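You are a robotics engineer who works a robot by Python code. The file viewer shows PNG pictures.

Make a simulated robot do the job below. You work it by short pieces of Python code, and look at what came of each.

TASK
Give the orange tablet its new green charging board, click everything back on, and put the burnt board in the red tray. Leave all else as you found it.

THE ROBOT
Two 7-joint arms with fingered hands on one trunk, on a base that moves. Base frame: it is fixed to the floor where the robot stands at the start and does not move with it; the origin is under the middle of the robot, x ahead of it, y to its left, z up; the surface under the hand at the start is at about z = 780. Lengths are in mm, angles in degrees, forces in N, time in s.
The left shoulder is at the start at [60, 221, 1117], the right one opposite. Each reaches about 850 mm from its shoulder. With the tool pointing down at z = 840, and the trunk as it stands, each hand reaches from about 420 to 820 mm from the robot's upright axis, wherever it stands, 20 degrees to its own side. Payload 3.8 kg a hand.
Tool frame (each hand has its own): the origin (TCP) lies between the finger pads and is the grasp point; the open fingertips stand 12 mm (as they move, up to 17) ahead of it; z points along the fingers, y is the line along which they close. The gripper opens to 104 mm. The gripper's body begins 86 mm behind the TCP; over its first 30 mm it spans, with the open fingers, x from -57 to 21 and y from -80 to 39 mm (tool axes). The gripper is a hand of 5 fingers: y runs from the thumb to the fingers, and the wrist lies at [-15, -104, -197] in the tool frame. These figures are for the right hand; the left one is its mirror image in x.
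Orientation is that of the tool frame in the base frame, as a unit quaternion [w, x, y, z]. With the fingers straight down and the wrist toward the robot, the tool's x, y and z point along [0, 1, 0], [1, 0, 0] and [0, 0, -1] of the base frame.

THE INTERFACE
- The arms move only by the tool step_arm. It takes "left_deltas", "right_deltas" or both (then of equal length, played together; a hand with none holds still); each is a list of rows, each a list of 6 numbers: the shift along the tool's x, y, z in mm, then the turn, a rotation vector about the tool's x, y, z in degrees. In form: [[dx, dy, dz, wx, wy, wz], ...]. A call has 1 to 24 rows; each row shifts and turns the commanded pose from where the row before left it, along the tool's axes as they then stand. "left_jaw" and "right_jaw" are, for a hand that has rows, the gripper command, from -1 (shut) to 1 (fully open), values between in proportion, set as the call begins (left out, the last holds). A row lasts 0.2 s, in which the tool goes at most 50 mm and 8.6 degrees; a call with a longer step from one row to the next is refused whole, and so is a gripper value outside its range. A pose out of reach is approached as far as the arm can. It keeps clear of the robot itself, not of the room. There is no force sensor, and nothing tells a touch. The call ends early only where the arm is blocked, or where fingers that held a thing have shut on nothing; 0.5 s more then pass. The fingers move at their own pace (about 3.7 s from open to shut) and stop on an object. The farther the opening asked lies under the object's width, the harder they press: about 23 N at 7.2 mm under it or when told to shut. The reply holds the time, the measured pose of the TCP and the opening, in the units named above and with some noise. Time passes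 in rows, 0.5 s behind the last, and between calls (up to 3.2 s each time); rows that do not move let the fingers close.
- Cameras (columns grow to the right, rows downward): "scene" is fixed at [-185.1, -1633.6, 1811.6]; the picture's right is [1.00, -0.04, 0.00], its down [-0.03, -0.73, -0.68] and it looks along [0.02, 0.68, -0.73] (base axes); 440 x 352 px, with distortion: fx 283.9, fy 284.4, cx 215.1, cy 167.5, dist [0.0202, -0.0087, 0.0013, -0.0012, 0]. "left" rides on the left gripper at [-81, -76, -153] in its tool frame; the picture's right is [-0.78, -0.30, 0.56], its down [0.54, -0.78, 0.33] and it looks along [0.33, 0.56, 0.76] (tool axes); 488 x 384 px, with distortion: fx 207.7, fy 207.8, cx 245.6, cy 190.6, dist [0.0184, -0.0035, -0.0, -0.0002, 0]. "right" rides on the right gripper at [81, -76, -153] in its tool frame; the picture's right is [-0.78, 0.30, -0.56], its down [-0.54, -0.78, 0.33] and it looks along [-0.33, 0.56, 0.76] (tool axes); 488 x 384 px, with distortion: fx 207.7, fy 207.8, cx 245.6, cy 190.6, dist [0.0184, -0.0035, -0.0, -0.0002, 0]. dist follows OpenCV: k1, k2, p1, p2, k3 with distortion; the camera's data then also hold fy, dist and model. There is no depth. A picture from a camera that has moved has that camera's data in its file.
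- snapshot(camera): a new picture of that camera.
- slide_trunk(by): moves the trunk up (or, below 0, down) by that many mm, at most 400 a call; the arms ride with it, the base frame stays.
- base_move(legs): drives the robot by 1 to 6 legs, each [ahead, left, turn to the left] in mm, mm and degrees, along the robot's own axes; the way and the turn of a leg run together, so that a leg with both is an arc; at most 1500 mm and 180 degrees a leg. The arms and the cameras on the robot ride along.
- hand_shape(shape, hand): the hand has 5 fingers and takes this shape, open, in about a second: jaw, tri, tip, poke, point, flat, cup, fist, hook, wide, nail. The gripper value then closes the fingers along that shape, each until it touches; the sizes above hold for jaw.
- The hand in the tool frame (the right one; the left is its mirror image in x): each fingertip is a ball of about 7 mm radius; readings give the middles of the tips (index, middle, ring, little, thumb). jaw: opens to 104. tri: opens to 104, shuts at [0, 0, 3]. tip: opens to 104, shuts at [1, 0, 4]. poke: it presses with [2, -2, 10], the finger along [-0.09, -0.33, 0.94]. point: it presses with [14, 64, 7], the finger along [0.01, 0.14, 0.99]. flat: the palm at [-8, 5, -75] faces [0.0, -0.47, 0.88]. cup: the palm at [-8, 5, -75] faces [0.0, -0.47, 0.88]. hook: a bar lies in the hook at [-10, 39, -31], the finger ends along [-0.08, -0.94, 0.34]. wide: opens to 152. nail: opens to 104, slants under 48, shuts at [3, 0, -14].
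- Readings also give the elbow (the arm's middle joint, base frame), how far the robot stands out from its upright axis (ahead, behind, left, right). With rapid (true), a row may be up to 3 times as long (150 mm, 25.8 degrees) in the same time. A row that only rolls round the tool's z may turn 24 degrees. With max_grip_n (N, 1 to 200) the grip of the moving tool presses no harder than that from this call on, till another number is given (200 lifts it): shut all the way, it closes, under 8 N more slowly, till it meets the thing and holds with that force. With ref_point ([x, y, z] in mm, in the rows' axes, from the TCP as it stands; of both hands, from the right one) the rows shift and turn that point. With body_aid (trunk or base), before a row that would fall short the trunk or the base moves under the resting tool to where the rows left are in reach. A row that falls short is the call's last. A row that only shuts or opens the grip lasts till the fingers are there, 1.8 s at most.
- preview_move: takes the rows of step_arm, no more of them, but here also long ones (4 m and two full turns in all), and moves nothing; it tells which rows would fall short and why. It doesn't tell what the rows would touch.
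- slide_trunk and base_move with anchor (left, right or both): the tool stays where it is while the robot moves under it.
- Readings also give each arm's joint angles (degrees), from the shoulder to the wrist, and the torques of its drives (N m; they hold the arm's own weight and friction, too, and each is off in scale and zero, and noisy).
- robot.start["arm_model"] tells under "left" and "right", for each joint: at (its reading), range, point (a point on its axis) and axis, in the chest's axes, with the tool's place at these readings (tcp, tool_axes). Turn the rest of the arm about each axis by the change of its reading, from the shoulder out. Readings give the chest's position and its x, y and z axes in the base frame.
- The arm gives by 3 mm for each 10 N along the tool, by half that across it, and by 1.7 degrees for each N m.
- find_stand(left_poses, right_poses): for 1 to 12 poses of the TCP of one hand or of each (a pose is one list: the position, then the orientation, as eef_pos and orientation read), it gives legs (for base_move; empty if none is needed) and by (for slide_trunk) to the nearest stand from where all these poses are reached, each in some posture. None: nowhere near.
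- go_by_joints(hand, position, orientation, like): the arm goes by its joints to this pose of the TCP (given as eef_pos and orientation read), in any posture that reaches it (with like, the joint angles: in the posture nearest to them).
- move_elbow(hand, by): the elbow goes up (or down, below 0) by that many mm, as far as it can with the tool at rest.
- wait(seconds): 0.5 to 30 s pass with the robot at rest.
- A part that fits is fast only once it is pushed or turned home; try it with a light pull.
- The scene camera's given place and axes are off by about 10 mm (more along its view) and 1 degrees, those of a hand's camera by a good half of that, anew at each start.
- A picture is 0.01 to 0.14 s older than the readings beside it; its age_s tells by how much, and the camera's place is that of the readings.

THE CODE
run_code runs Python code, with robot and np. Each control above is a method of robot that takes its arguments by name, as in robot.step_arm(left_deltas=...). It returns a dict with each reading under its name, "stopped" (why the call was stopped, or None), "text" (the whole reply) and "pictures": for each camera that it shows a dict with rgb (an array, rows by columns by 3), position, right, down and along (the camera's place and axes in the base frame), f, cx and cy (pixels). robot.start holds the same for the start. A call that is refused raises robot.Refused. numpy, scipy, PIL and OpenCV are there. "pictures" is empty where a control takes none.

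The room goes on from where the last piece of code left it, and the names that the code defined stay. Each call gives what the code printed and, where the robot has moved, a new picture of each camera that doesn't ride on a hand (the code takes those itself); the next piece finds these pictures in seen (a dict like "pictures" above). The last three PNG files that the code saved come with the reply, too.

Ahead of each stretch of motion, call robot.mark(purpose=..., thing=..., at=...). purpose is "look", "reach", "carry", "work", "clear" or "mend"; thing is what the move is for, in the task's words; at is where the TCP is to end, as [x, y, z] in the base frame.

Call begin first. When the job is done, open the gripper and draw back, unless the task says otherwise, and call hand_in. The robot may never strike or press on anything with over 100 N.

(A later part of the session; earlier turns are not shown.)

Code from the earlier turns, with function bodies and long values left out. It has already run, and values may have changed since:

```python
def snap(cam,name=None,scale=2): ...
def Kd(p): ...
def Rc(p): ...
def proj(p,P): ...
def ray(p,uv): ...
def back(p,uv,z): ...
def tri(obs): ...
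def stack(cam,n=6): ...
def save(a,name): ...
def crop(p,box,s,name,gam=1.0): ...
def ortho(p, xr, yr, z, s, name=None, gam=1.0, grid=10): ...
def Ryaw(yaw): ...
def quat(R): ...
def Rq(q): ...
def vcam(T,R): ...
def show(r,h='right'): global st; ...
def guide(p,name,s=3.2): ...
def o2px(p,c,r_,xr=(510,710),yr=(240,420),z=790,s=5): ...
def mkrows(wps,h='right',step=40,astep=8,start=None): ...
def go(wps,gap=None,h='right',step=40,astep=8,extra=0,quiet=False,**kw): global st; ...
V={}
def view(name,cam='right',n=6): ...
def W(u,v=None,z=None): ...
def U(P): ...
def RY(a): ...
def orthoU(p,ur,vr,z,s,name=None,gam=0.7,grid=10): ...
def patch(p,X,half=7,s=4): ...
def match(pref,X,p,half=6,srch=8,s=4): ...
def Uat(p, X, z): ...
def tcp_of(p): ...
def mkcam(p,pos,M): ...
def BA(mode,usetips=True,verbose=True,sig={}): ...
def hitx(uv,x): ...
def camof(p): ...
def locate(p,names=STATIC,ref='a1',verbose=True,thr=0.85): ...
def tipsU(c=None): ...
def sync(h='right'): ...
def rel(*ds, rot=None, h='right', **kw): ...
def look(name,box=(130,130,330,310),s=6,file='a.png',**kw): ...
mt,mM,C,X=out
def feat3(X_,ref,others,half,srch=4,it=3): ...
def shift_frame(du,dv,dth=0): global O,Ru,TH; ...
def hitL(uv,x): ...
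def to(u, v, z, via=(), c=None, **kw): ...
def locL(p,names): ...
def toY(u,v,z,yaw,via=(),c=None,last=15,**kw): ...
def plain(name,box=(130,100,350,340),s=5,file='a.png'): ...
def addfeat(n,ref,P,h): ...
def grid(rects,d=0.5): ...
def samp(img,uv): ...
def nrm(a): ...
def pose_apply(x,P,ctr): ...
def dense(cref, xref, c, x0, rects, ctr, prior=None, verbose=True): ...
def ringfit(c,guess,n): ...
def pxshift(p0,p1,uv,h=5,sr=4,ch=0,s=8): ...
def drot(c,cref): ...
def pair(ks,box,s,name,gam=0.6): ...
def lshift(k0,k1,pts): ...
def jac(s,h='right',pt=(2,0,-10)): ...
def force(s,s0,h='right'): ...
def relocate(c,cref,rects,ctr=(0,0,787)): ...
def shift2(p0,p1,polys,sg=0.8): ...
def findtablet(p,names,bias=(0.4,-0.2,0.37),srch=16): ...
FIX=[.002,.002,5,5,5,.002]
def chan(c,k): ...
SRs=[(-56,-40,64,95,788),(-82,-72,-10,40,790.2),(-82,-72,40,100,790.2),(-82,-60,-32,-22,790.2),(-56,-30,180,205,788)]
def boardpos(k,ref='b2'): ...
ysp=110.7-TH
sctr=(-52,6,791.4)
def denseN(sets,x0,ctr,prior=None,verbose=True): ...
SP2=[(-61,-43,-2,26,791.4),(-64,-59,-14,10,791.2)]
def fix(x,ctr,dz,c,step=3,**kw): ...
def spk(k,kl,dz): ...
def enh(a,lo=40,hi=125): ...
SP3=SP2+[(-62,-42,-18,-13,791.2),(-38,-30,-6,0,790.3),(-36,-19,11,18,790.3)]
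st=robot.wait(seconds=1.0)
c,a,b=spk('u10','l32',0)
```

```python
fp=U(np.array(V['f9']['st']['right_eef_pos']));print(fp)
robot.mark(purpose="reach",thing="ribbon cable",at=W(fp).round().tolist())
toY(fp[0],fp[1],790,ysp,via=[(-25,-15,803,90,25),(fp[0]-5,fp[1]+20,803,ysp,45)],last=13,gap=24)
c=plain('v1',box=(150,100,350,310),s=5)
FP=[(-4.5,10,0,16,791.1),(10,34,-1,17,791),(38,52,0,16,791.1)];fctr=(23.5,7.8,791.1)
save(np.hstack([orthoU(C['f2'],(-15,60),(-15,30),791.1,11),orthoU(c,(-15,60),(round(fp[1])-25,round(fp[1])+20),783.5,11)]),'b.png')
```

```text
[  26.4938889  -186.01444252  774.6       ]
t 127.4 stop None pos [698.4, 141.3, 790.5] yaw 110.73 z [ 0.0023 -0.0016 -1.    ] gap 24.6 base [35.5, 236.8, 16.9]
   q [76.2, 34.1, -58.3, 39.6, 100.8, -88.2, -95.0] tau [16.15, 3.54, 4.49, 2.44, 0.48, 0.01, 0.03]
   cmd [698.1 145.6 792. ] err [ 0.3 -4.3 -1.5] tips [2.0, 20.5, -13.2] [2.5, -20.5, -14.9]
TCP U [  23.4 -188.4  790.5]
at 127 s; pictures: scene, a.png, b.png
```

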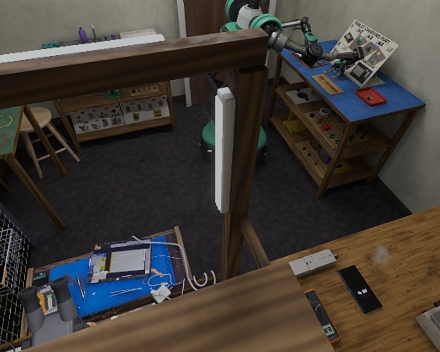

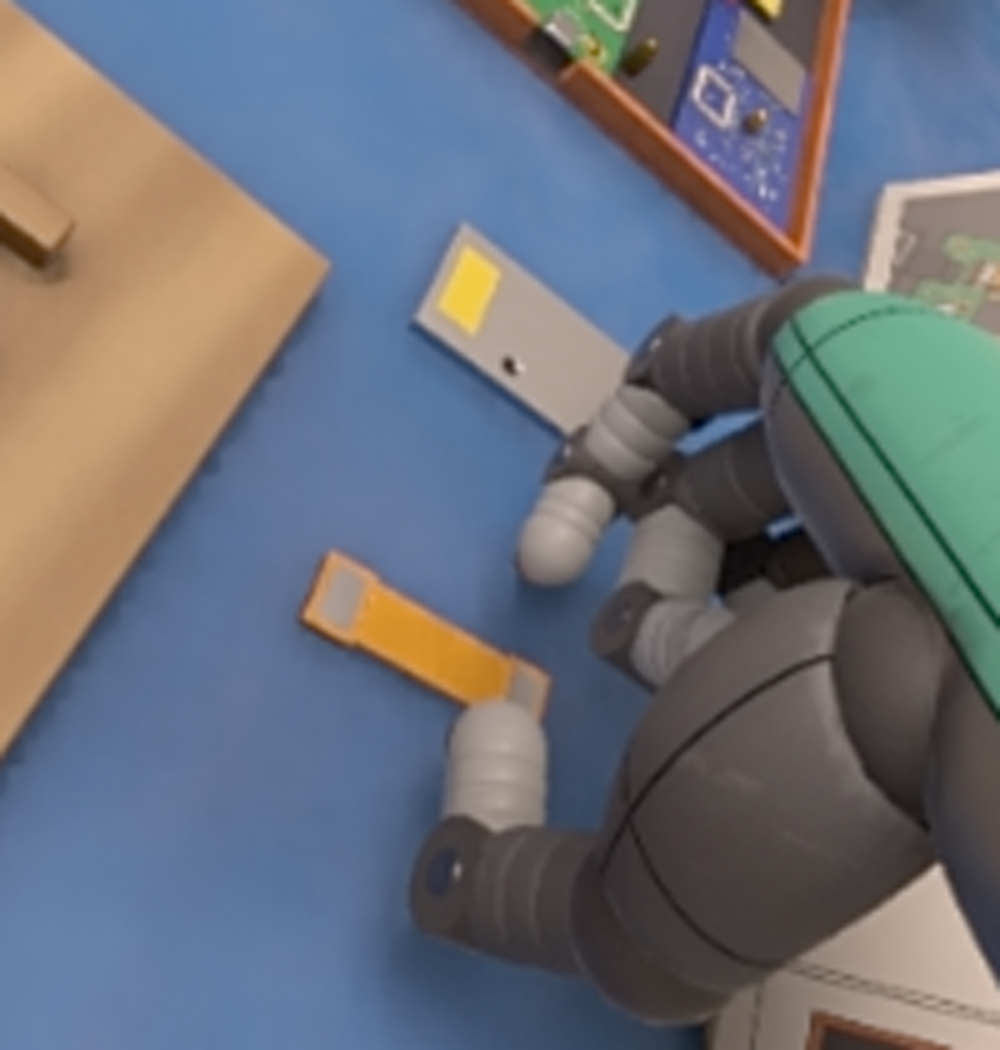

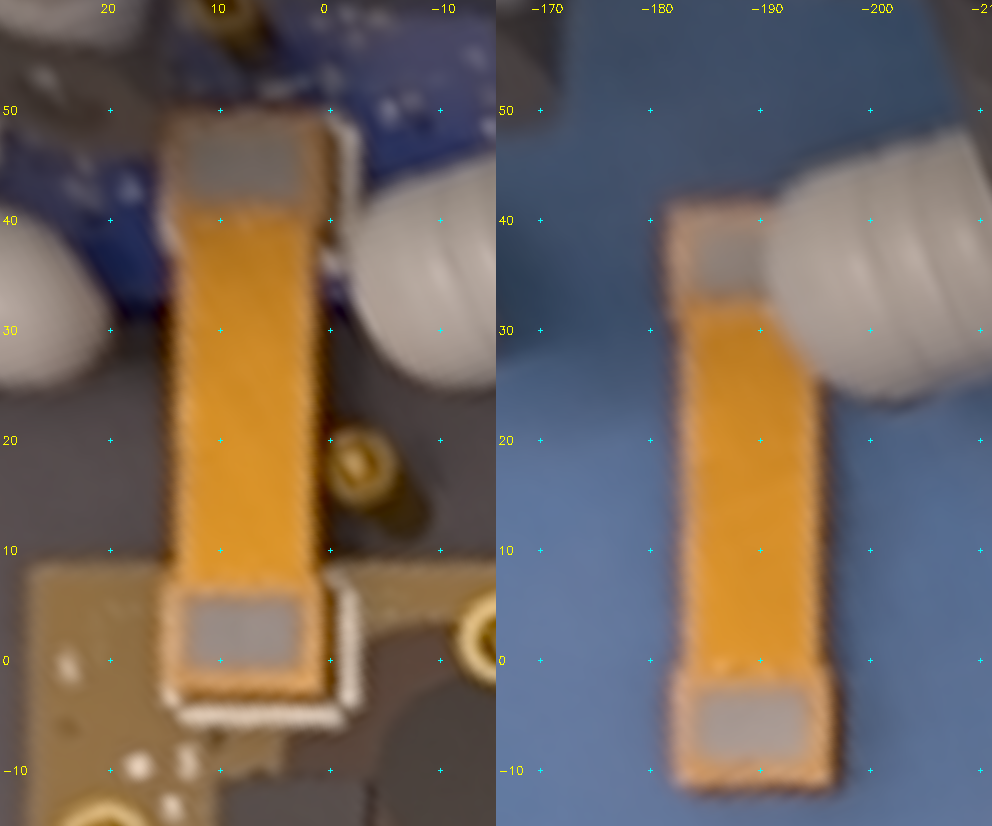

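```python
toY(25.4,-186.6,773.2,90.7,via=[(25.4,-186.6,781,90.7,5)],last=4)
c=plain('v2',box=(150,100,350,310),s=5,file='b.png');print(force(st,V['v1']['st']))
rel((0,0,0),gap=0,max_grip_n=10)
robot.mark(purpose="carry",thing="ribbon cable",at=W(33,10,781).round().tolist())
rel((0,0,8,4),(0,2,16,8))
c=plain('v3',box=(170,150,330,310),s=6)
print([pxshift(V['f7'],V['v3'],uv,h,5,None) for uv,h in [((226.5,215),4),((264,239),3)]])
```

```text
t 128.4 stop None pos [701.8, 145.3, 775.1] yaw 112.01 z [ 0.0027 -0.0035 -1.    ] gap 24.6 base [35.5, 236.8, 16.9]
   q [76.3, 31.1, -58.5, 34.2, 100.1, -88.2, -99.0] tau [15.38, 3.67, 4.57, 1.81, 0.49, 0.05, 0.02]
   cmd [699.3 148.1 774.7] err [ 2.5 -2.8  0.4] tips [2.0, 20.5, -13.2] [2.5, -20.5, -14.9]
TCP U [  28.  -186.   775.1]
[ 0.1  0.3 -0.9]
t 129.9 stop None pos [701.9, 145.7, 775.3] yaw 112.01 z [ 0.0027 -0.0035 -1.    ] gap 4.9 base [35.5, 236.8, 16.9]
   q [76.4, 30.9, -58.5, 34.0, 100.1, -88.2, -99.1] tau [15.01, 4.41, 4.36, 1.97, 0.43, -0.08, 0.11]
   cmd [699.3 148.1 774.7] err [ 2.6 -2.4  0.6] tips [4.5, 9.1, -13.1] [2.3, -12.6, -14.3]
t 131.3 stop None pos [700.4, 147.9, 799.8] yaw 112.01 z [ 0.0027 -0.0035 -1.    ] gap 3.9 base [35.5, 236.8, 16.9]
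   q [77.0, 33.1, -57.7, 39.1, 100.0, -89.4, -95.2] tau [16.16, 2.72, 4.78, 2.15, 0.47, -0.16, -0.01]
   cmd [698.5 149.9 798.7] err [ 1.9 -2.   1.1] tips [4.5, 9.1, -13.1] [2.3, -12.6, -14.3]
TCP U [  27.7 -183.   799.8]
[(array([-2.75, -1.  ]), 0.98), (array([4.25, 5.  ]), 0.39)]
at 131 s; pictures: scene, b.png, a.png
```

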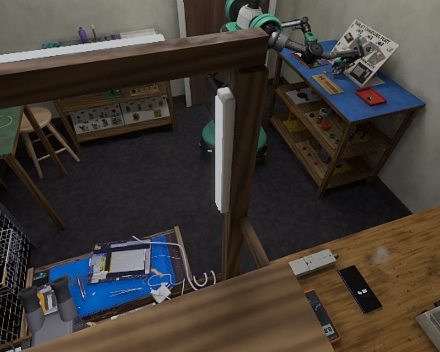

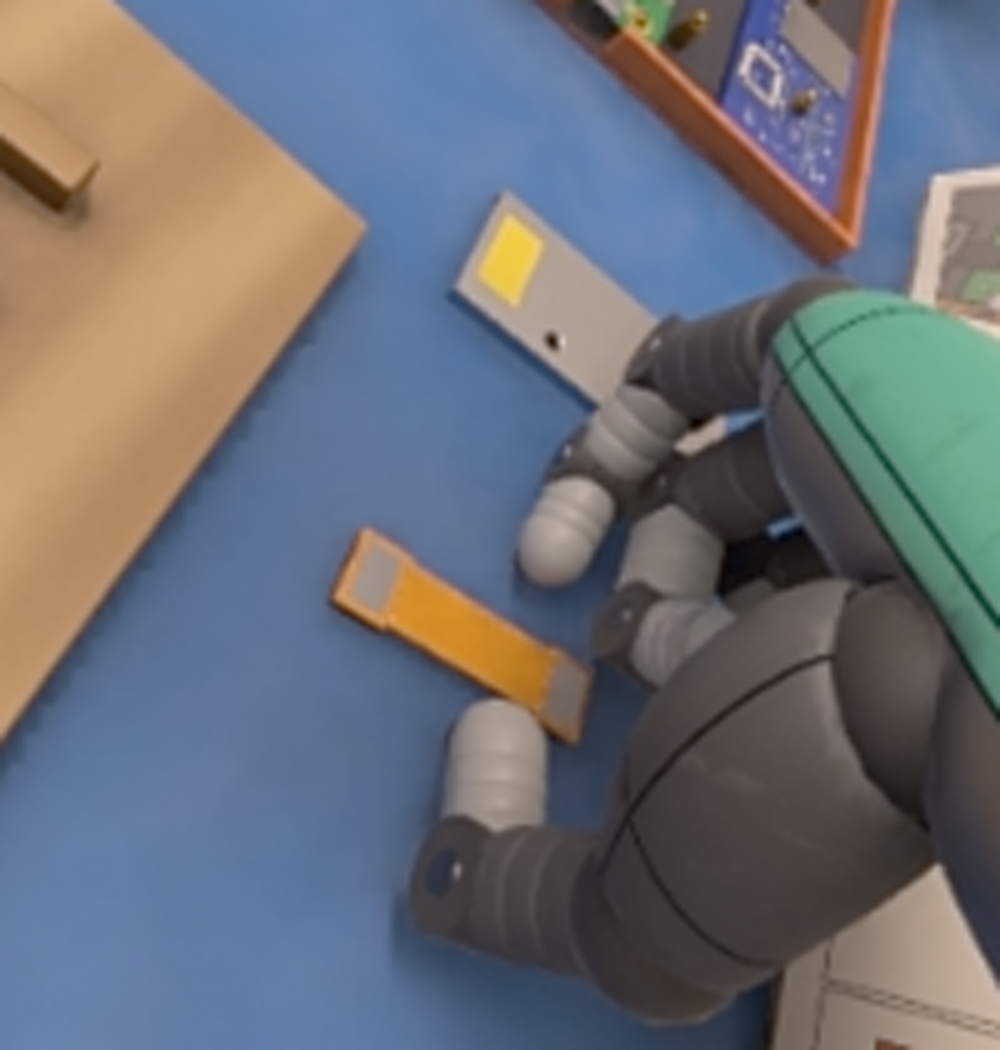

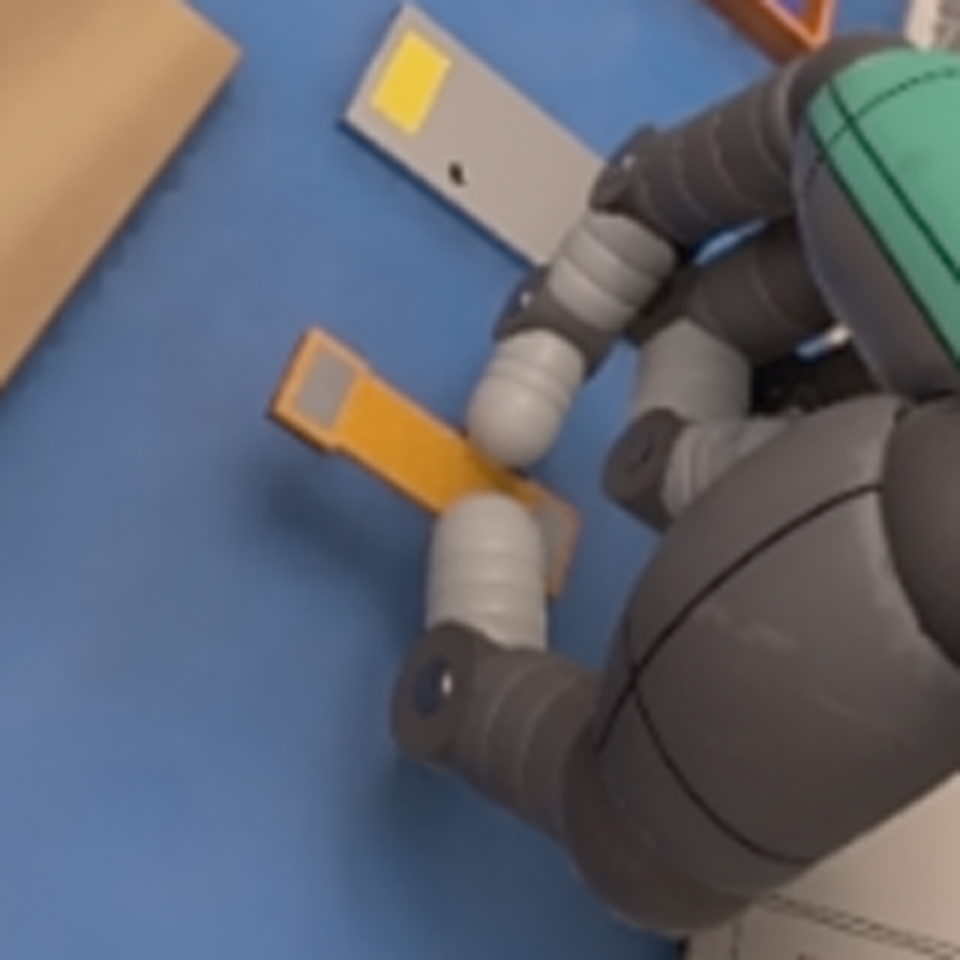

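```python
toY(34,9,790,90,via=[(30,-150,806,90.5,35),(34,0,805,90,40),(34,9,797,90,12)],last=7)
ST9=['bat1','bat2','tx1','tx2','oval','wc3','bat7','post','notch']
for n,P,h in [('wc3',(-77,-28,790.2),5),('bat7',(-51,69,788),5),('post',(17.5,-2.3,791.5),3.5),('notch',(-7,-30,789),8)]: addfeat(n,'f8',P,h)
SRh=[(-56,-35,64,95,788),(-82,-72,-10,40,790.2),(-82,-72,40,100,790.2),(-82,-60,-33,-22,790.2),(-22,8,-34,-26.5,790.2),(-56,-30,180,205,788)]
c=look('v4',names=['bat1','bat2','tx1','tx2','oval','wc3','bat7'],box=(170,150,330,310),s=6);view('l33','left')
q=relocate(c,C['f2'],SRh);print(U(q['T']).round(2),drot(q,C['f7']))
crop(V['l33'],(205,75,295,165),10,'b.png',0.6)
FPi=[(-2.5,10,1.2,14.2,791.1)]
dz=U(q['T'])[2]-781.7
dense(C['f2'],np.zeros(6),q,[0,0,dz,0,0,0],FPi,(2.2,7.8,791.1),prior=FIX)
CL=locL(V['l33'],['bat1','bat2','tx1','tx2','bat6','wc','fw','oval'])
denseN([(C['f2'],q,FPi,0),(C['f2'],CL,[(-3,14,0.5,15,791.1)],1.3)],[0,0,dz,0,0,0],(2.2,7.8,791.1),prior=[.002,.002,.002,.05,.05,.01])
save(np.hstack([orthoU(C['f7'],(-15,60),(-15,30),791.1,11),orthoU(q,(-15,60),(-15,30),791.1+dz,11)]),'c.png')
```

```text
t 133.4 stop None pos [634.5, 329.5, 788.8] yaw 111.56 z [ 0.0035 -0.0075 -1.    ] gap 3.9 base [35.5, 236.8, 16.9]
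   q [74.3, 23.2, -63.4, 55.6, 96.5, -75.9, -72.5] tau [15.14, 0.31, 5.4, 2.05, 0.33, 0.4, -0.06]
   cmd [633.3 330.7 788.9] err [ 1.2 -1.2 -0.1] tips [4.5, 9.1, -13.1] [2.3, -12.6, -14.3]
locate 7 dU [ 1.09 -0.7  -1.22] drot [-0.12  0.02  0.42] rms 0.08 TCP U [ 34.76   9.36 787.58]
tips (array([ 30.2,  18.6, 800.6]), array([ 32.5,  -3.1, 802. ]))
[ 34.8    9.48 787.16] [ 0.16496969 -0.2888848  -0.06210554]
pose [ 0.16 -1.07  5.46 -0.    0.   -2.85] mis [0.02]
left ['bat1', 'bat2', 'tx1', 'tx2', 'bat6', 'wc', 'fw', 'oval'] [-4.95  7.    0.36 -0.21  1.49  0.01] [-0.5 -0.  -0.7 -0.5  0.2  0.   0.1 -0.2  0.2  0.2 -0.   0.1  0.3  0.4
 -0.2 -0.2]
pose [ 0.11 -1.42  5.95 -1.81 -0.22 -1.61] mis [0.02, 0.12]
at 133 s; pictures: scene, a.png, b.png, c.png
```

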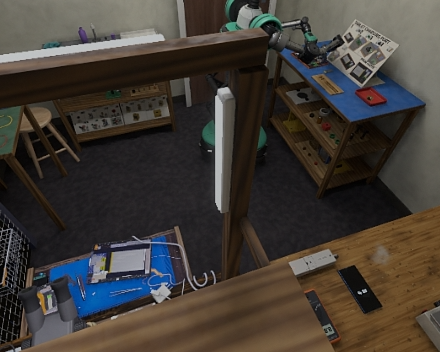

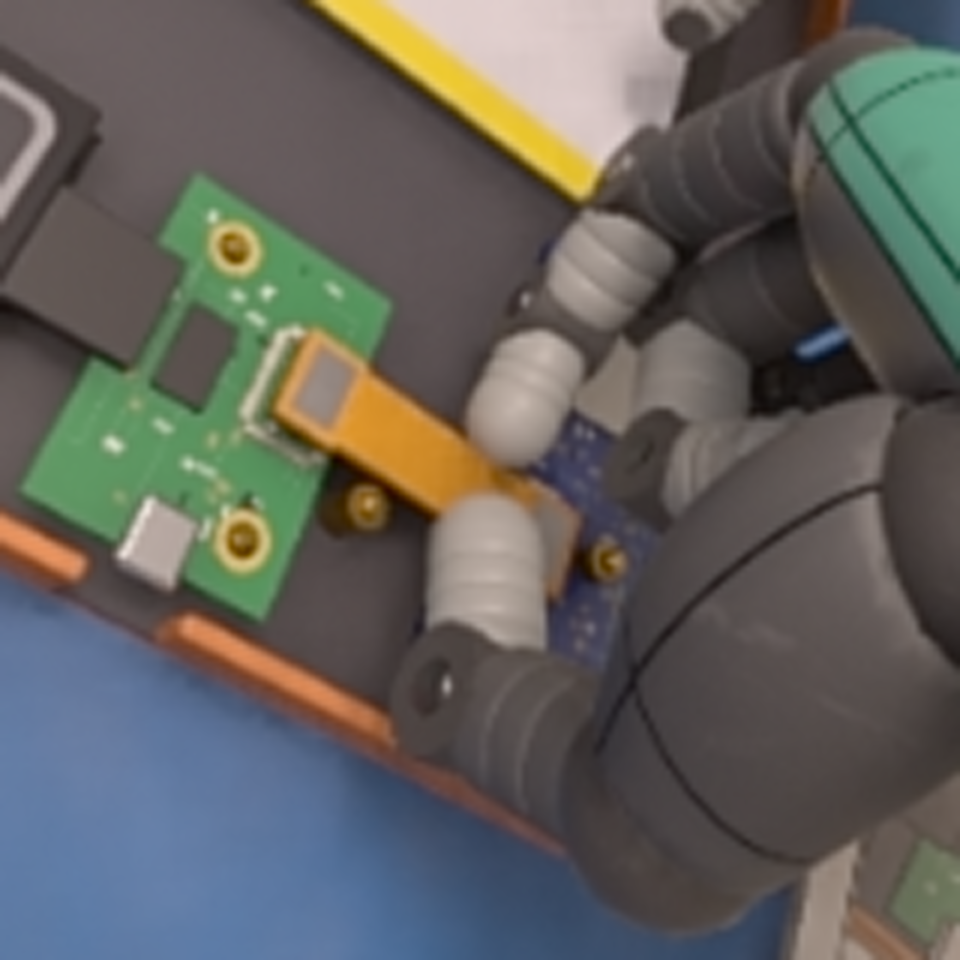

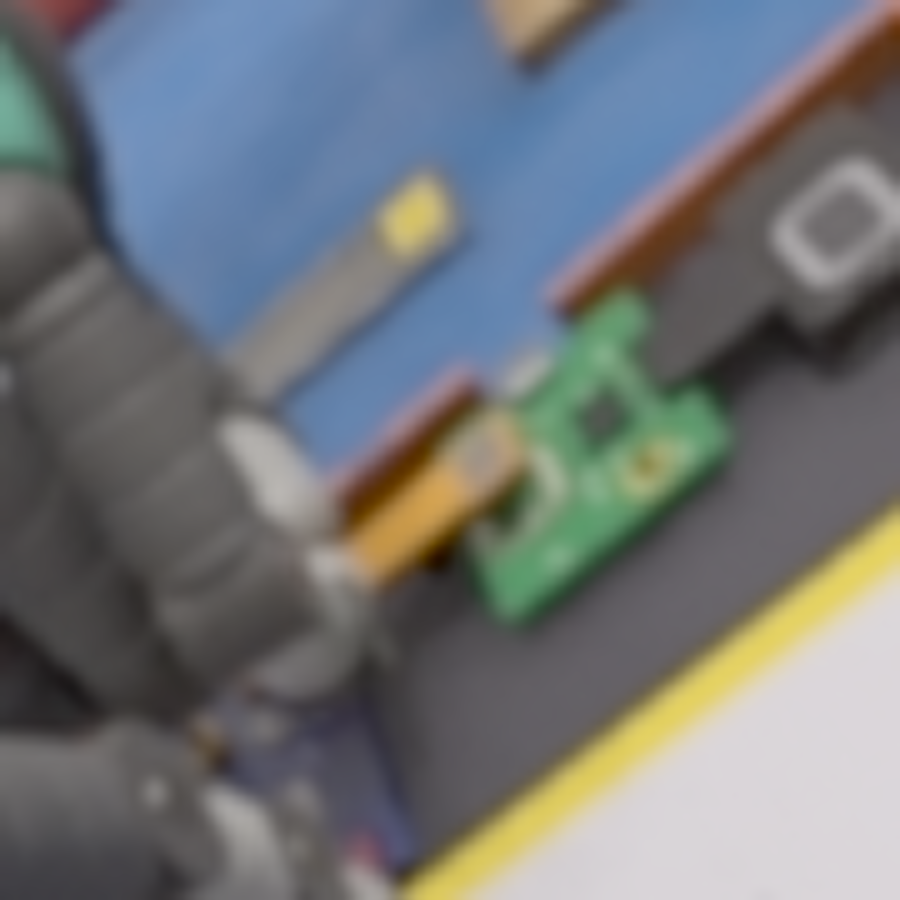

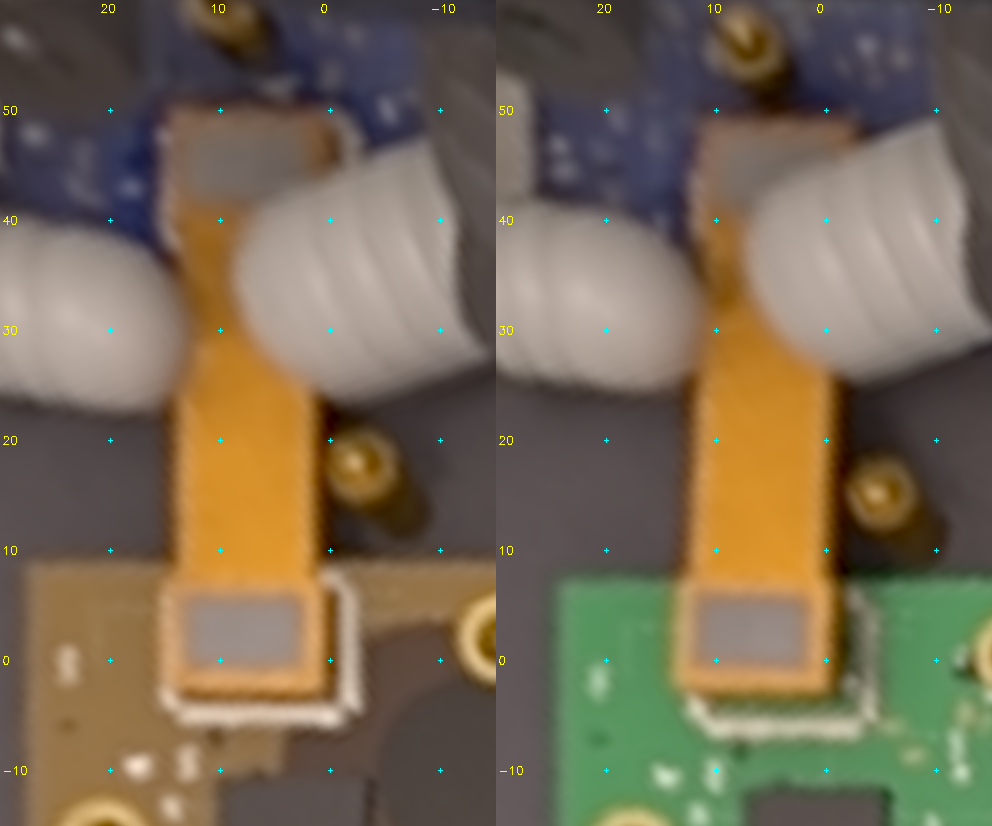

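```python
FPa=[(-2.5,10,1.2,14.2,791.1),(37,49.5,1.2,14.2,791.1)]
xv2=dense(C['f2'],np.zeros(6),C['v2'],[-7,-196.5,-8,0,0,0.7],FPa,fctr,prior=[.002,.002,.002,5,5,.002])
FPo=[(-6,12,-3,18,791.1),(10,22,-2,17,791),(45,53,4,18,791.1),(48,53,-2,6,791.1)]
qq=dict(q);qq['rgb']=V['v3']['rgb']
print(pxshift(V['v3'],V['v4'],(224,214),4,2,None,16))
x1=dense(C['v2'],xv2,qq,[0,-1.7,5.3,0,1.5,-1.1],FPo,fctr)
x2=dense(C['v2'],xv2,qq,[0,-1.7,5.3,0,1.5,-1.1],FPo,fctr,prior=[.002,.002,1,.02,.002,.002])
x3=denseN([(C['f2'],q,FPi+[(45,49.6,6,14.4,791.1)],0),(C['f2'],CL,[(-3,14,0.5,15,791.1)],1.3)],x2,fctr,prior=[.002,.002,.002,.05,.002,.002])
for x in (x1,x2,x3): print((pose_apply(x,np.array([[2.2,7.8,787.5],[45,7.8,787.5]]),np.array(fctr))-[[2.2,7.8,787.5],[45,7.8,787.5]]).round(2).tolist())
```

```text
pose [  -4.88 -195.82   -8.08   -0.     -0.      0.79] mis [0.05, 0.05]
(array([0., 0.]), 0.98)
pose [ 0.86 -0.7   3.15 -5.45  1.6  -1.08] mis [0.02, 0.01, 0.23, 0.1]
pose [-0.17 -1.72  5.3  -4.83  2.92 -0.32] mis [0.02, 0.01, 0.24, 0.1]
pose [-0.08 -1.74  5.46 -2.01  1.82 -0.83] mis [0.02, 0.18, 0.13]
[[0.77, -0.61, 3.74], [0.75, -1.47, 2.59]]
[[-0.33, -1.86, 6.4], [-0.39, -2.19, 4.22]]
[[-0.18, -1.55, 6.13], [-0.21, -2.19, 4.78]]
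at 133 s; pictures: none, as the robot has not moved
```

```python
fix([-0.35,-1.9,5.4,0,1.9,-0.8],fctr,3.2,q)
def flx(k,kl,x0):
    c=look(k,names=['bat1','bat2','tx1','tx2','oval','wc3','bat7'],box=(170,150,330,310),s=6);view(kl,'left')
    q=C[k]=relocate(c,C['f2'],SRh);print(U(q['T']).round(2))
    CL=locL(V[kl],['bat1','bat2','tx1','tx2','bat6','wc','fw','oval'])
    x=denseN([(C['f2'],q,FPi+[(45,49.6,6,14.4,791.1)],0),(C['f2'],CL,[(-3,14,0.5,15,791.1)],1.3)],x0,fctr,prior=[.002,.002,.002,.05,.002,.002])
    print((pose_apply(x,np.array([[2.2,7.8,787.5],[45,7.8,787.5]]),np.array(fctr))-[[2.2,7.8,787.5],[45,7.8,787.5]]).round(2).tolist())
    save(np.hstack([orthoU(C['f7'],(-15,60),(-15,30),791.1,11),orthoU(q,(-15,60),(-15,30),791.1+x0[2],11)]),'c.png')
    return q,x
q,x=flx('v5','l34',[0,0,3.2,-2,0,0])
```

```text
t 133.8 stop None pos [632.8, 330.0, 785.1] yaw 112.03 z [ 0.0291  0.0077 -0.9995] gap 3.9 base [35.5, 236.8, 16.9]
   q [73.5, 24.0, -63.2, 57.5, 96.0, -74.4, -73.0] tau [15.09, 0.94, 6.01, 2.47, 0.45, 0.55, -0.11]
   cmd [633.1 332.8 787.1] err [-0.3 -2.8 -2. ] tips [4.5, 9.1, -13.1] [2.3, -12.6, -14.3]
locate 7 dU [2.78 0.71 0.43] drot [-0.08  0.01  0.44] rms 0.09 TCP U [ 35.06  11.86 785.53]
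tips (array([ 30.1,  21. , 798.4]), array([ 3.250e+01, -7.000e-01,  7.998e+02]))
[ 35.12  11.96 785.15]
left ['bat1', 'bat2', 'tx1', 'tx2', 'bat6', 'wc', 'fw', 'oval'] [-4.91  7.1   0.39 -0.21  1.5   0.  ] [-0.5 -0.  -0.8 -0.5  0.2  0.   0.1 -0.1  0.2  0.3 -0.   0.1  0.3  0.4
 -0.2 -0.2]
pose [ 0.05  0.42  3.38 -0.86 -0.52 -0.25] mis [0.02, 0.2, 0.15]
[[0.09, 0.45, 3.19], [0.08, 0.27, 3.58]]
at 134 s; pictures: scene, a.png, c.png
```

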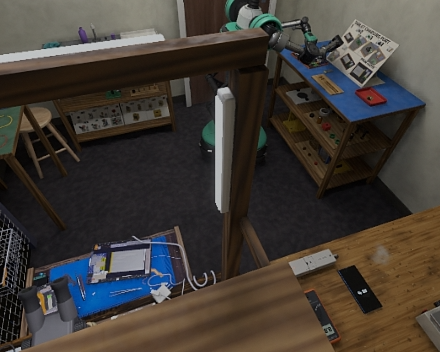

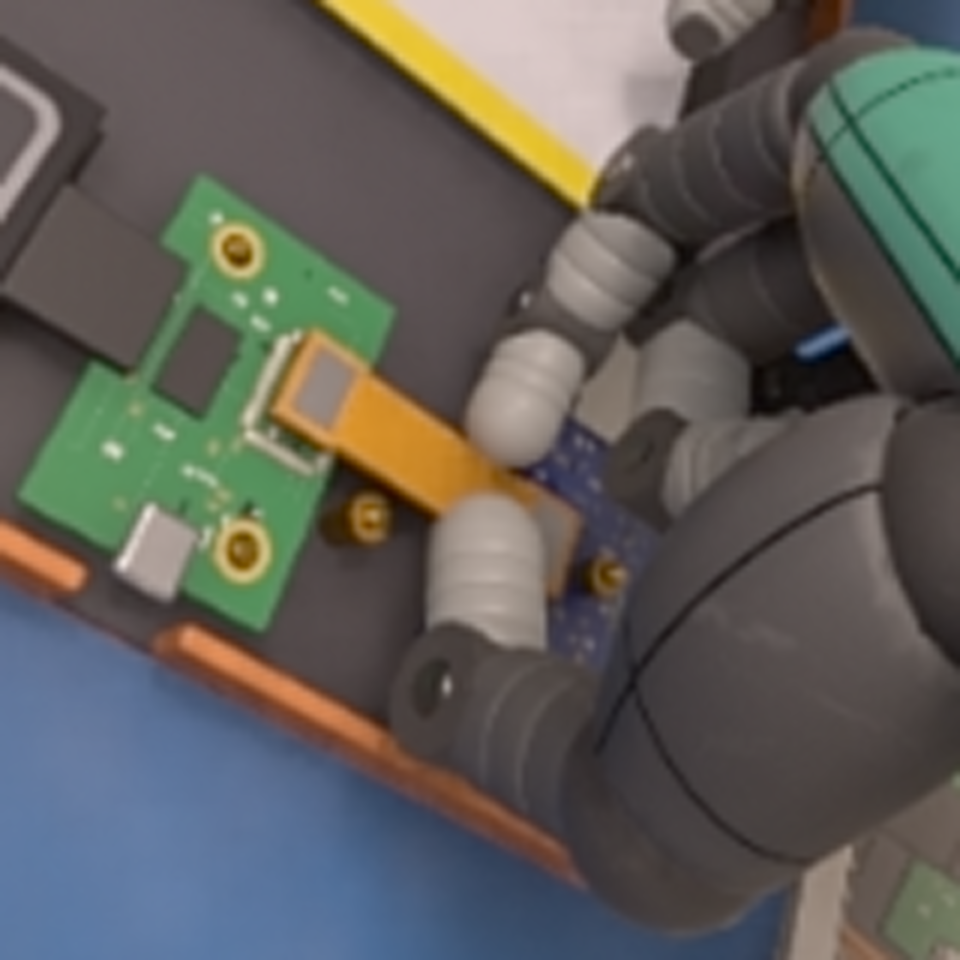

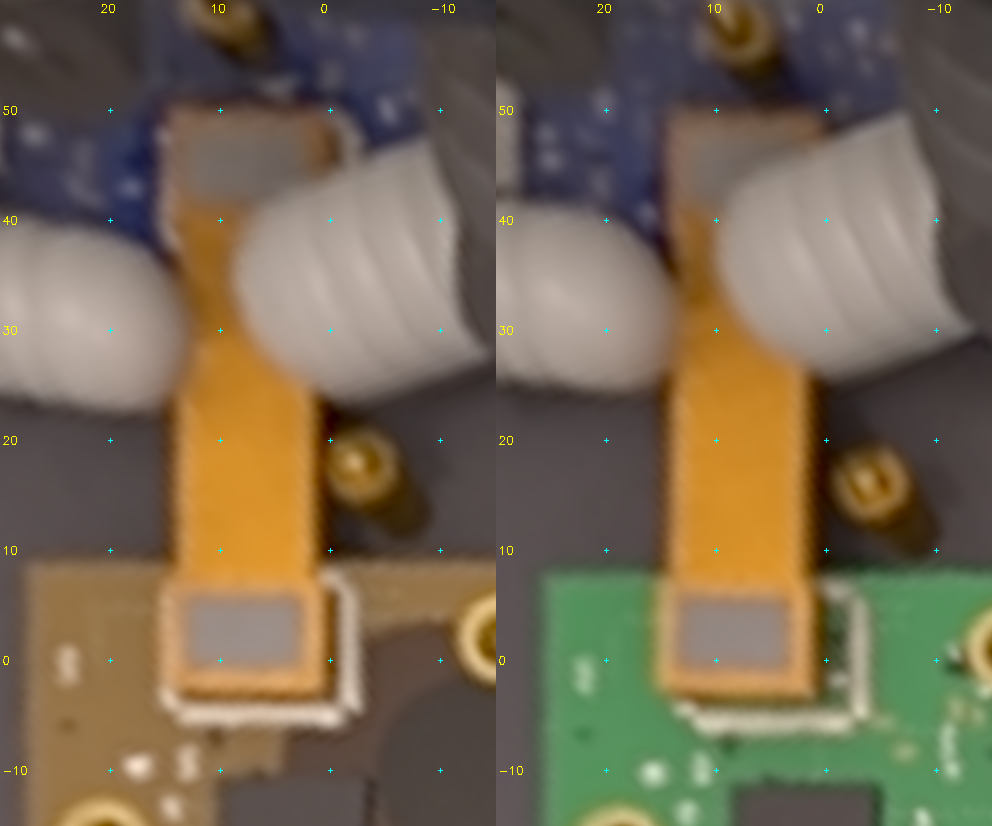

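```python
robot.mark(purpose="work",thing="ribbon cable: click into both sockets",at=W(35,11.5,781).round().tolist())
rel((-0.1,-0.4,-1.3),(0,0,-5.4,1.35),extra=1)
q,x=flx('v6','l35',[0,0,0,0,0,0]);print(force(st,V['v5']['st']))
```

```text
t 135.1 stop None pos [634.4, 330.1, 783.7] yaw 112.03 z [ 0.0307  0.01   -0.9995] gap 4.3 base [35.5, 236.7, 16.9]
   q [73.2, 23.9, -63.1, 57.0, 96.0, -74.2, -73.6] tau [13.66, 0.57, 4.07, 1.84, -0.09, 0.54, -0.04]
   cmd [633.2 332.4 780.4] err [ 1.2 -2.3  3.3] tips [4.5, 9.1, -13.1] [2.3, -12.6, -14.3]
locate 7 dU [ 0.99  0.41 -0.61] drot [-0.13  0.16  0.39] rms 0.09 TCP U [ 34.79  11.06 783.09]
tips (array([ 29.8,  20.2, 796. ]), array([ 32.2,  -1.5, 797.4]))
[ 34.85  11.27 782.93]
left ['bat1', 'bat2', 'tx1', 'tx2', 'bat6', 'wc', 'fw', 'oval'] [-4.74  5.74  0.75 -0.23  1.37  0.03] [-0.5 -0.  -0.8 -0.6  0.2 -0.   0.1 -0.1  0.3  0.2 -0.   0.1  0.2  0.3
 -0.2 -0.1]
pose [-0.22 -0.11  1.19  0.92 -0.15 -0.32] mis [0.03, 0.18, 0.18]
[[-0.21, 0.07, 1.13], [-0.21, -0.17, 1.24]]
[ 0.3 -0.1 -4.4]
at 135 s; pictures: scene, a.png, c.png
```

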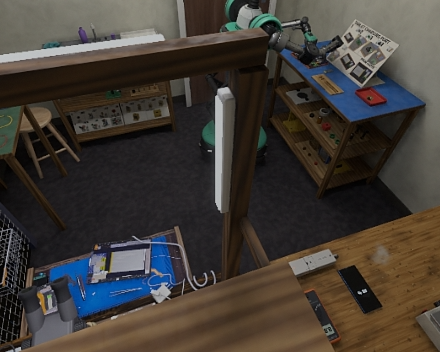

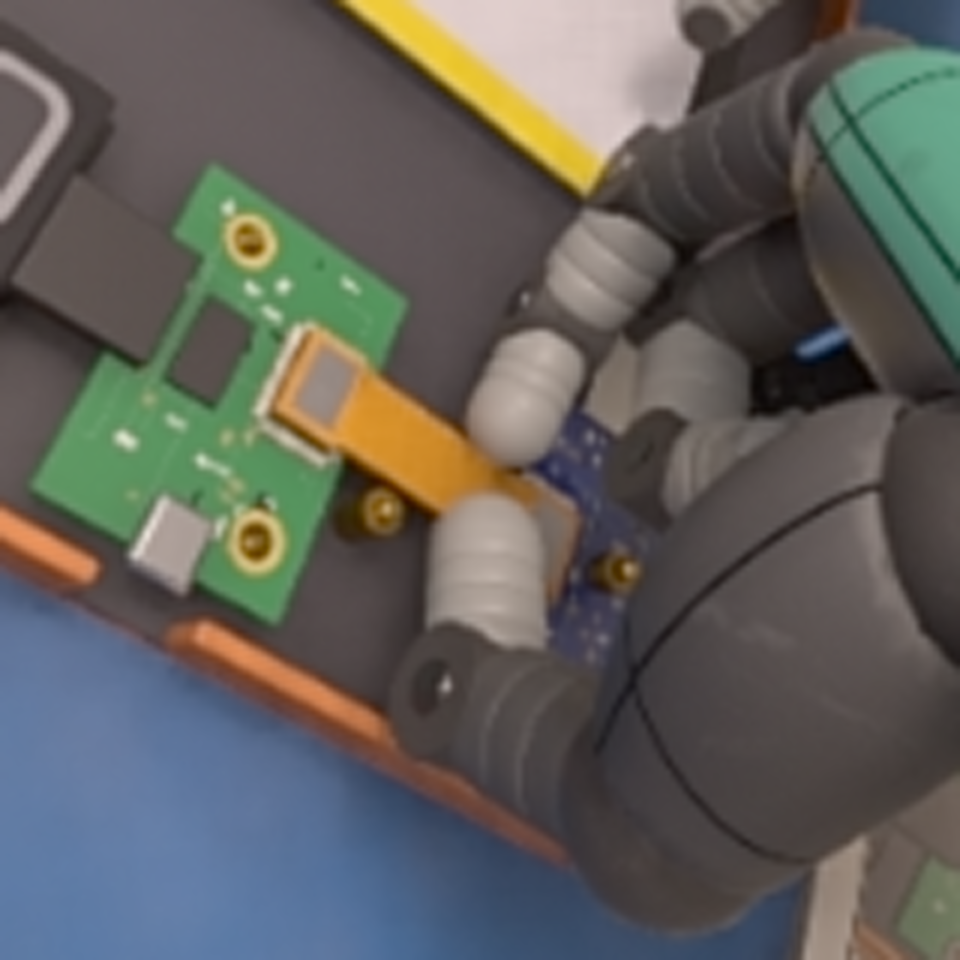

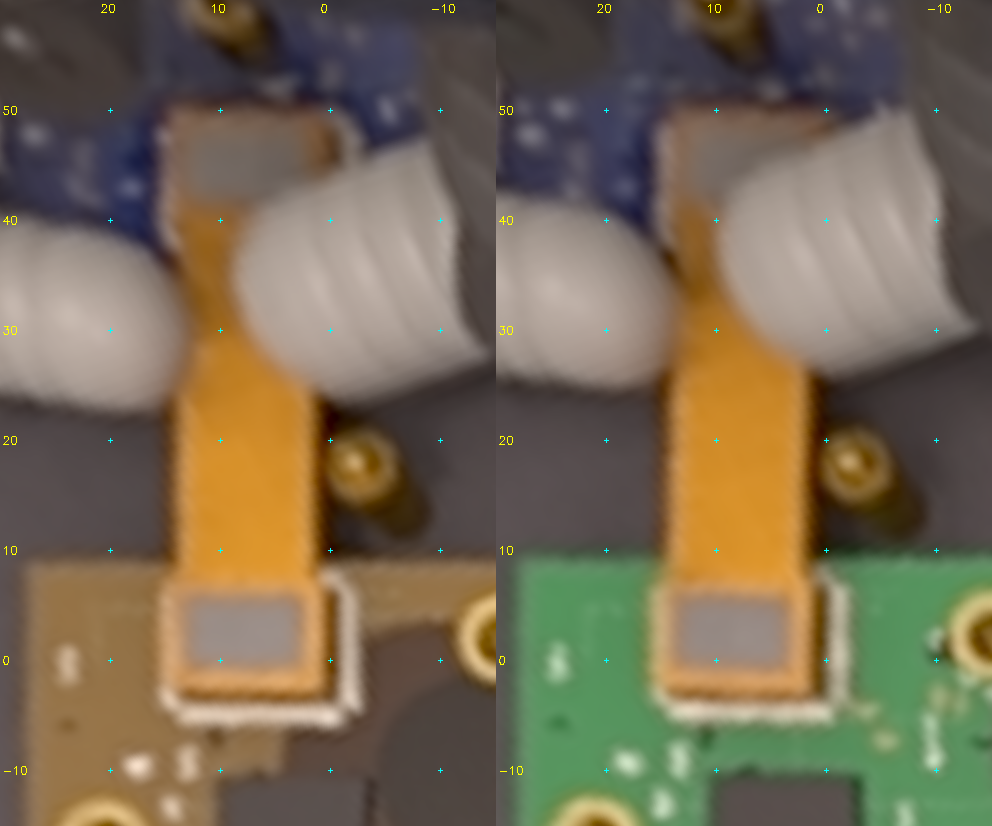

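```python
rel((0.3,0,-3.6,1.2),extra=1,gap=0,max_grip_n=16)
q,x=flx('v7','l36',[0,0,0,0,0,0]);print(force(st,V['v5']['st']))
dense(C['f2'],np.zeros(6),C['v6'],np.zeros(6),FPi,(2.2,7.8,791.1),prior=[.002,.002,5,5,5,5])
dense(C['f2'],np.zeros(6),q,np.zeros(6),FPi,(2.2,7.8,791.1),prior=[.002,.002,5,5,5,5])
```

```text
t 136.2 stop None pos [634.5, 330.4, 783.3] yaw 112.15 z [ 0.0326  0.0105 -0.9994] gap 5.0 base [35.5, 236.7, 16.8]
   q [73.2, 23.6, -63.1, 56.6, 95.8, -74.1, -73.8] tau [10.27, -1.58, 2.57, 1.8, -0.46, 0.93, -0.33]
   cmd [633.5 332.5 776.8] err [ 1.  -2.1  6.5] tips [4.5, 9.1, -13.1] [3.5, -14.0, -14.3]
locate 7 dU [ 0.87  0.33 -0.52] drot [-0.08  0.11  0.21] rms 0.1 TCP U [ 34.87  11.22 782.78]
tips (array([ 29.9,  20.3, 795.7]), array([ 31.1,  -2.8, 797. ]))
[ 34.91  11.41 782.51]
left ['bat1', 'bat2', 'tx1', 'tx2', 'bat6', 'wc', 'fw', 'oval'] [-4.62  7.18  0.38 -0.14  1.43  0.17] [-0.5  0.  -0.8 -0.5  0.2 -0.1  0.1 -0.   0.5  0.1 -0.   0.1  0.2  0.4
 -0.2 -0.1]
pose [-0.17 -0.19  1.    1.5   1.15  0.07] mis [0.03, 0.12, 0.19]
[[-0.23, -0.12, 1.43], [-0.24, -0.06, 0.57]]
[  2.3   2.5 -11.1]
pose [ 0.06  0.53 -0.   -0.    0.   -0.  ] mis [0.03]
pose [ 0.17  0.44  0.    0.    0.   -0.  ] mis [0.02]
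at 136 s; pictures: scene, a.png, c.png
```

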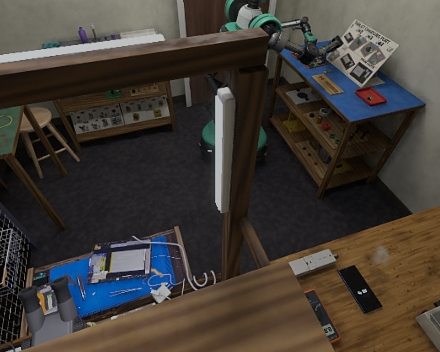

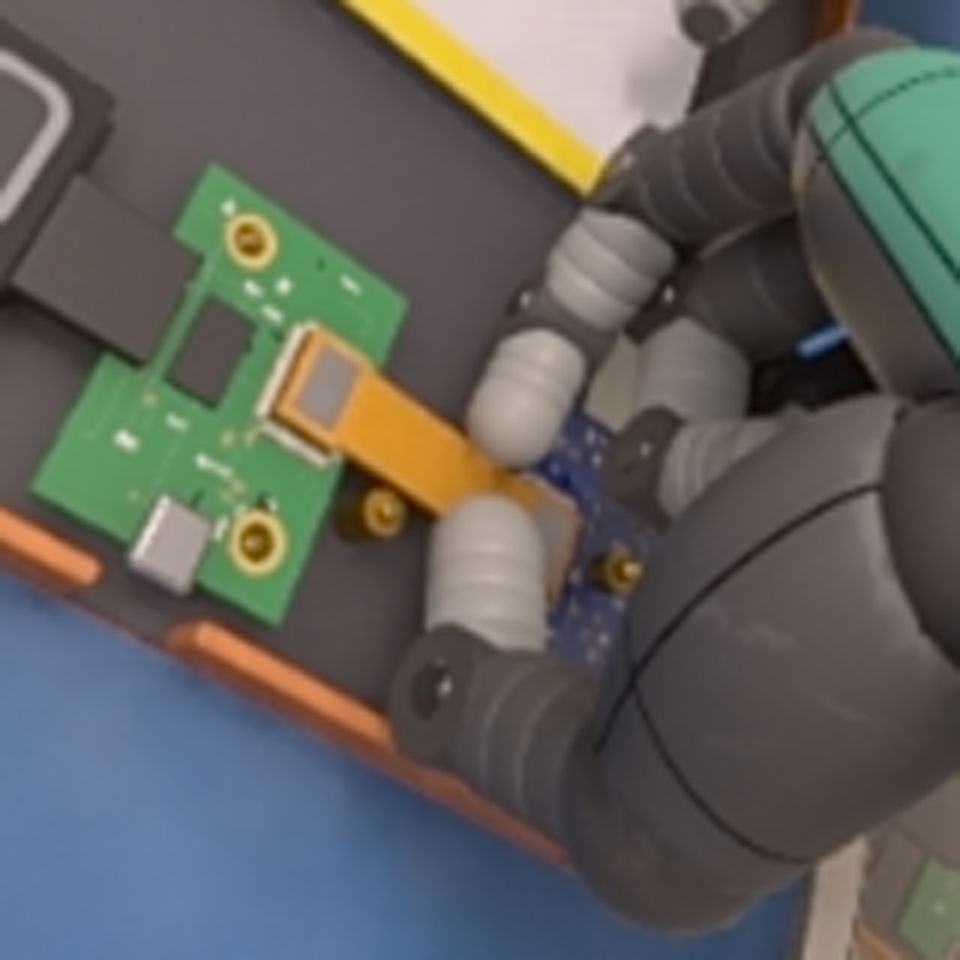

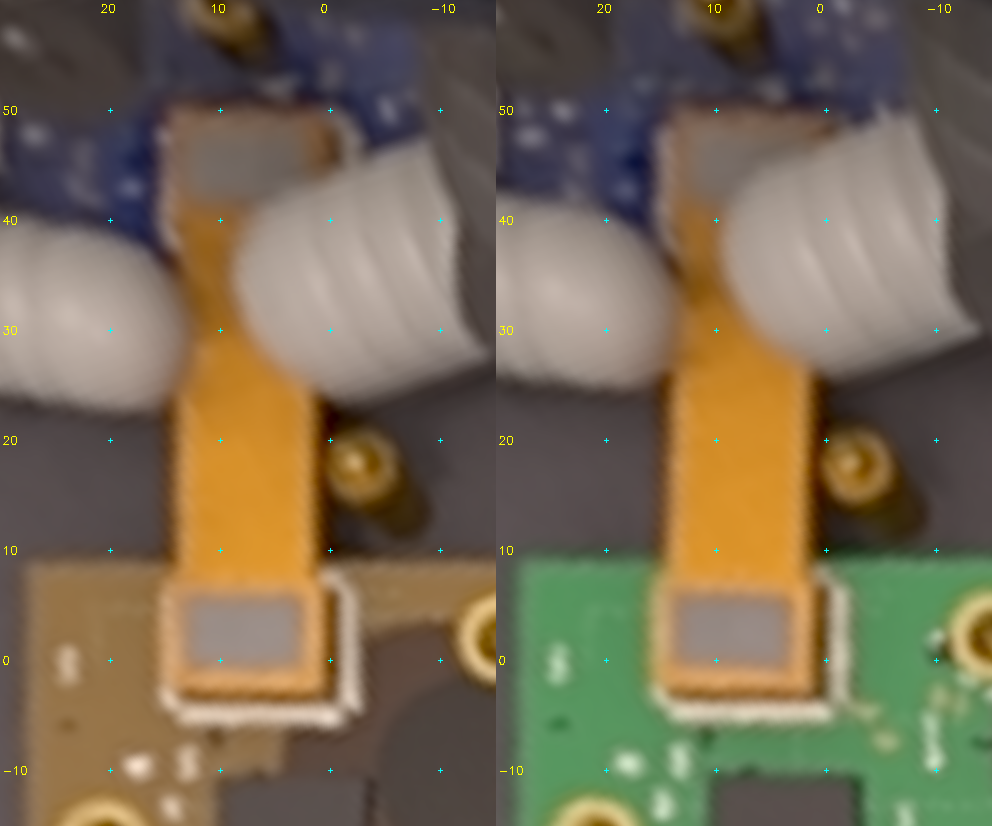

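```python
rel((-0.3,0,7.5,2.5),(0,0,3.6,1.2))
print(force(st,V['v5']['st']))
q,x=flx('v8','l37',[0,0,0,0,0,0])
dense(C['f2'],np.zeros(6),q,np.zeros(6),FPi,(2.2,7.8,791.1),prior=[.002,.002,5,5,5,5])
pair(['l35','l37'],(205,65,305,165),7,'b.png')
```

```text
t 137.8 stop None pos [635.7, 331.2, 785.8] yaw 112.14 z [ 0.031   0.0081 -0.9995] gap 2.8 base [35.5, 236.8, 16.9]
   q [73.3, 23.9, -62.9, 57.5, 95.7, -74.5, -73.0] tau [17.79, 1.93, 6.08, 3.18, 0.54, 0.31, 0.01]
   cmd [633.2 332.4 787.9] err [ 2.5 -1.2 -2.1] tips [4.5, 6.8, -13.2] [3.1, -13.7, -14.1]
[-1.1 -1.6  3.5]
locate 7 dU [-0.96  0.57 -1.17] drot [0.09 0.01 0.07] rms 0.11 TCP U [ 34.45  11.76 784.63]
tips (array([ 29.5,  18.6, 797.7]), array([ 31. ,  -1.9, 798.7]))
[ 34.46  11.96 784.08]
left ['bat1', 'bat2', 'tx1', 'tx2', 'bat6', 'wc', 'fw', 'oval'] [-5.05  6.75  1.25 -0.48  1.32  0.34] [-0.5 -0.  -0.8 -0.5  0.2  0.   0.1 -0.1  0.5  0.  -0.   0.2  0.2  0.4
 -0.2 -0.1]
pose [-0.27 -0.13  1.02  1.24  0.63 -0.19] mis [0.02, 0.12, 0.22]
[[-0.3, 0.02, 1.26], [-0.31, -0.12, 0.79]]
pose [ 0.04  0.5   0.   -0.    0.   -0.  ] mis [0.02]
at 138 s; pictures: scene, a.png, c.png, b.png
```

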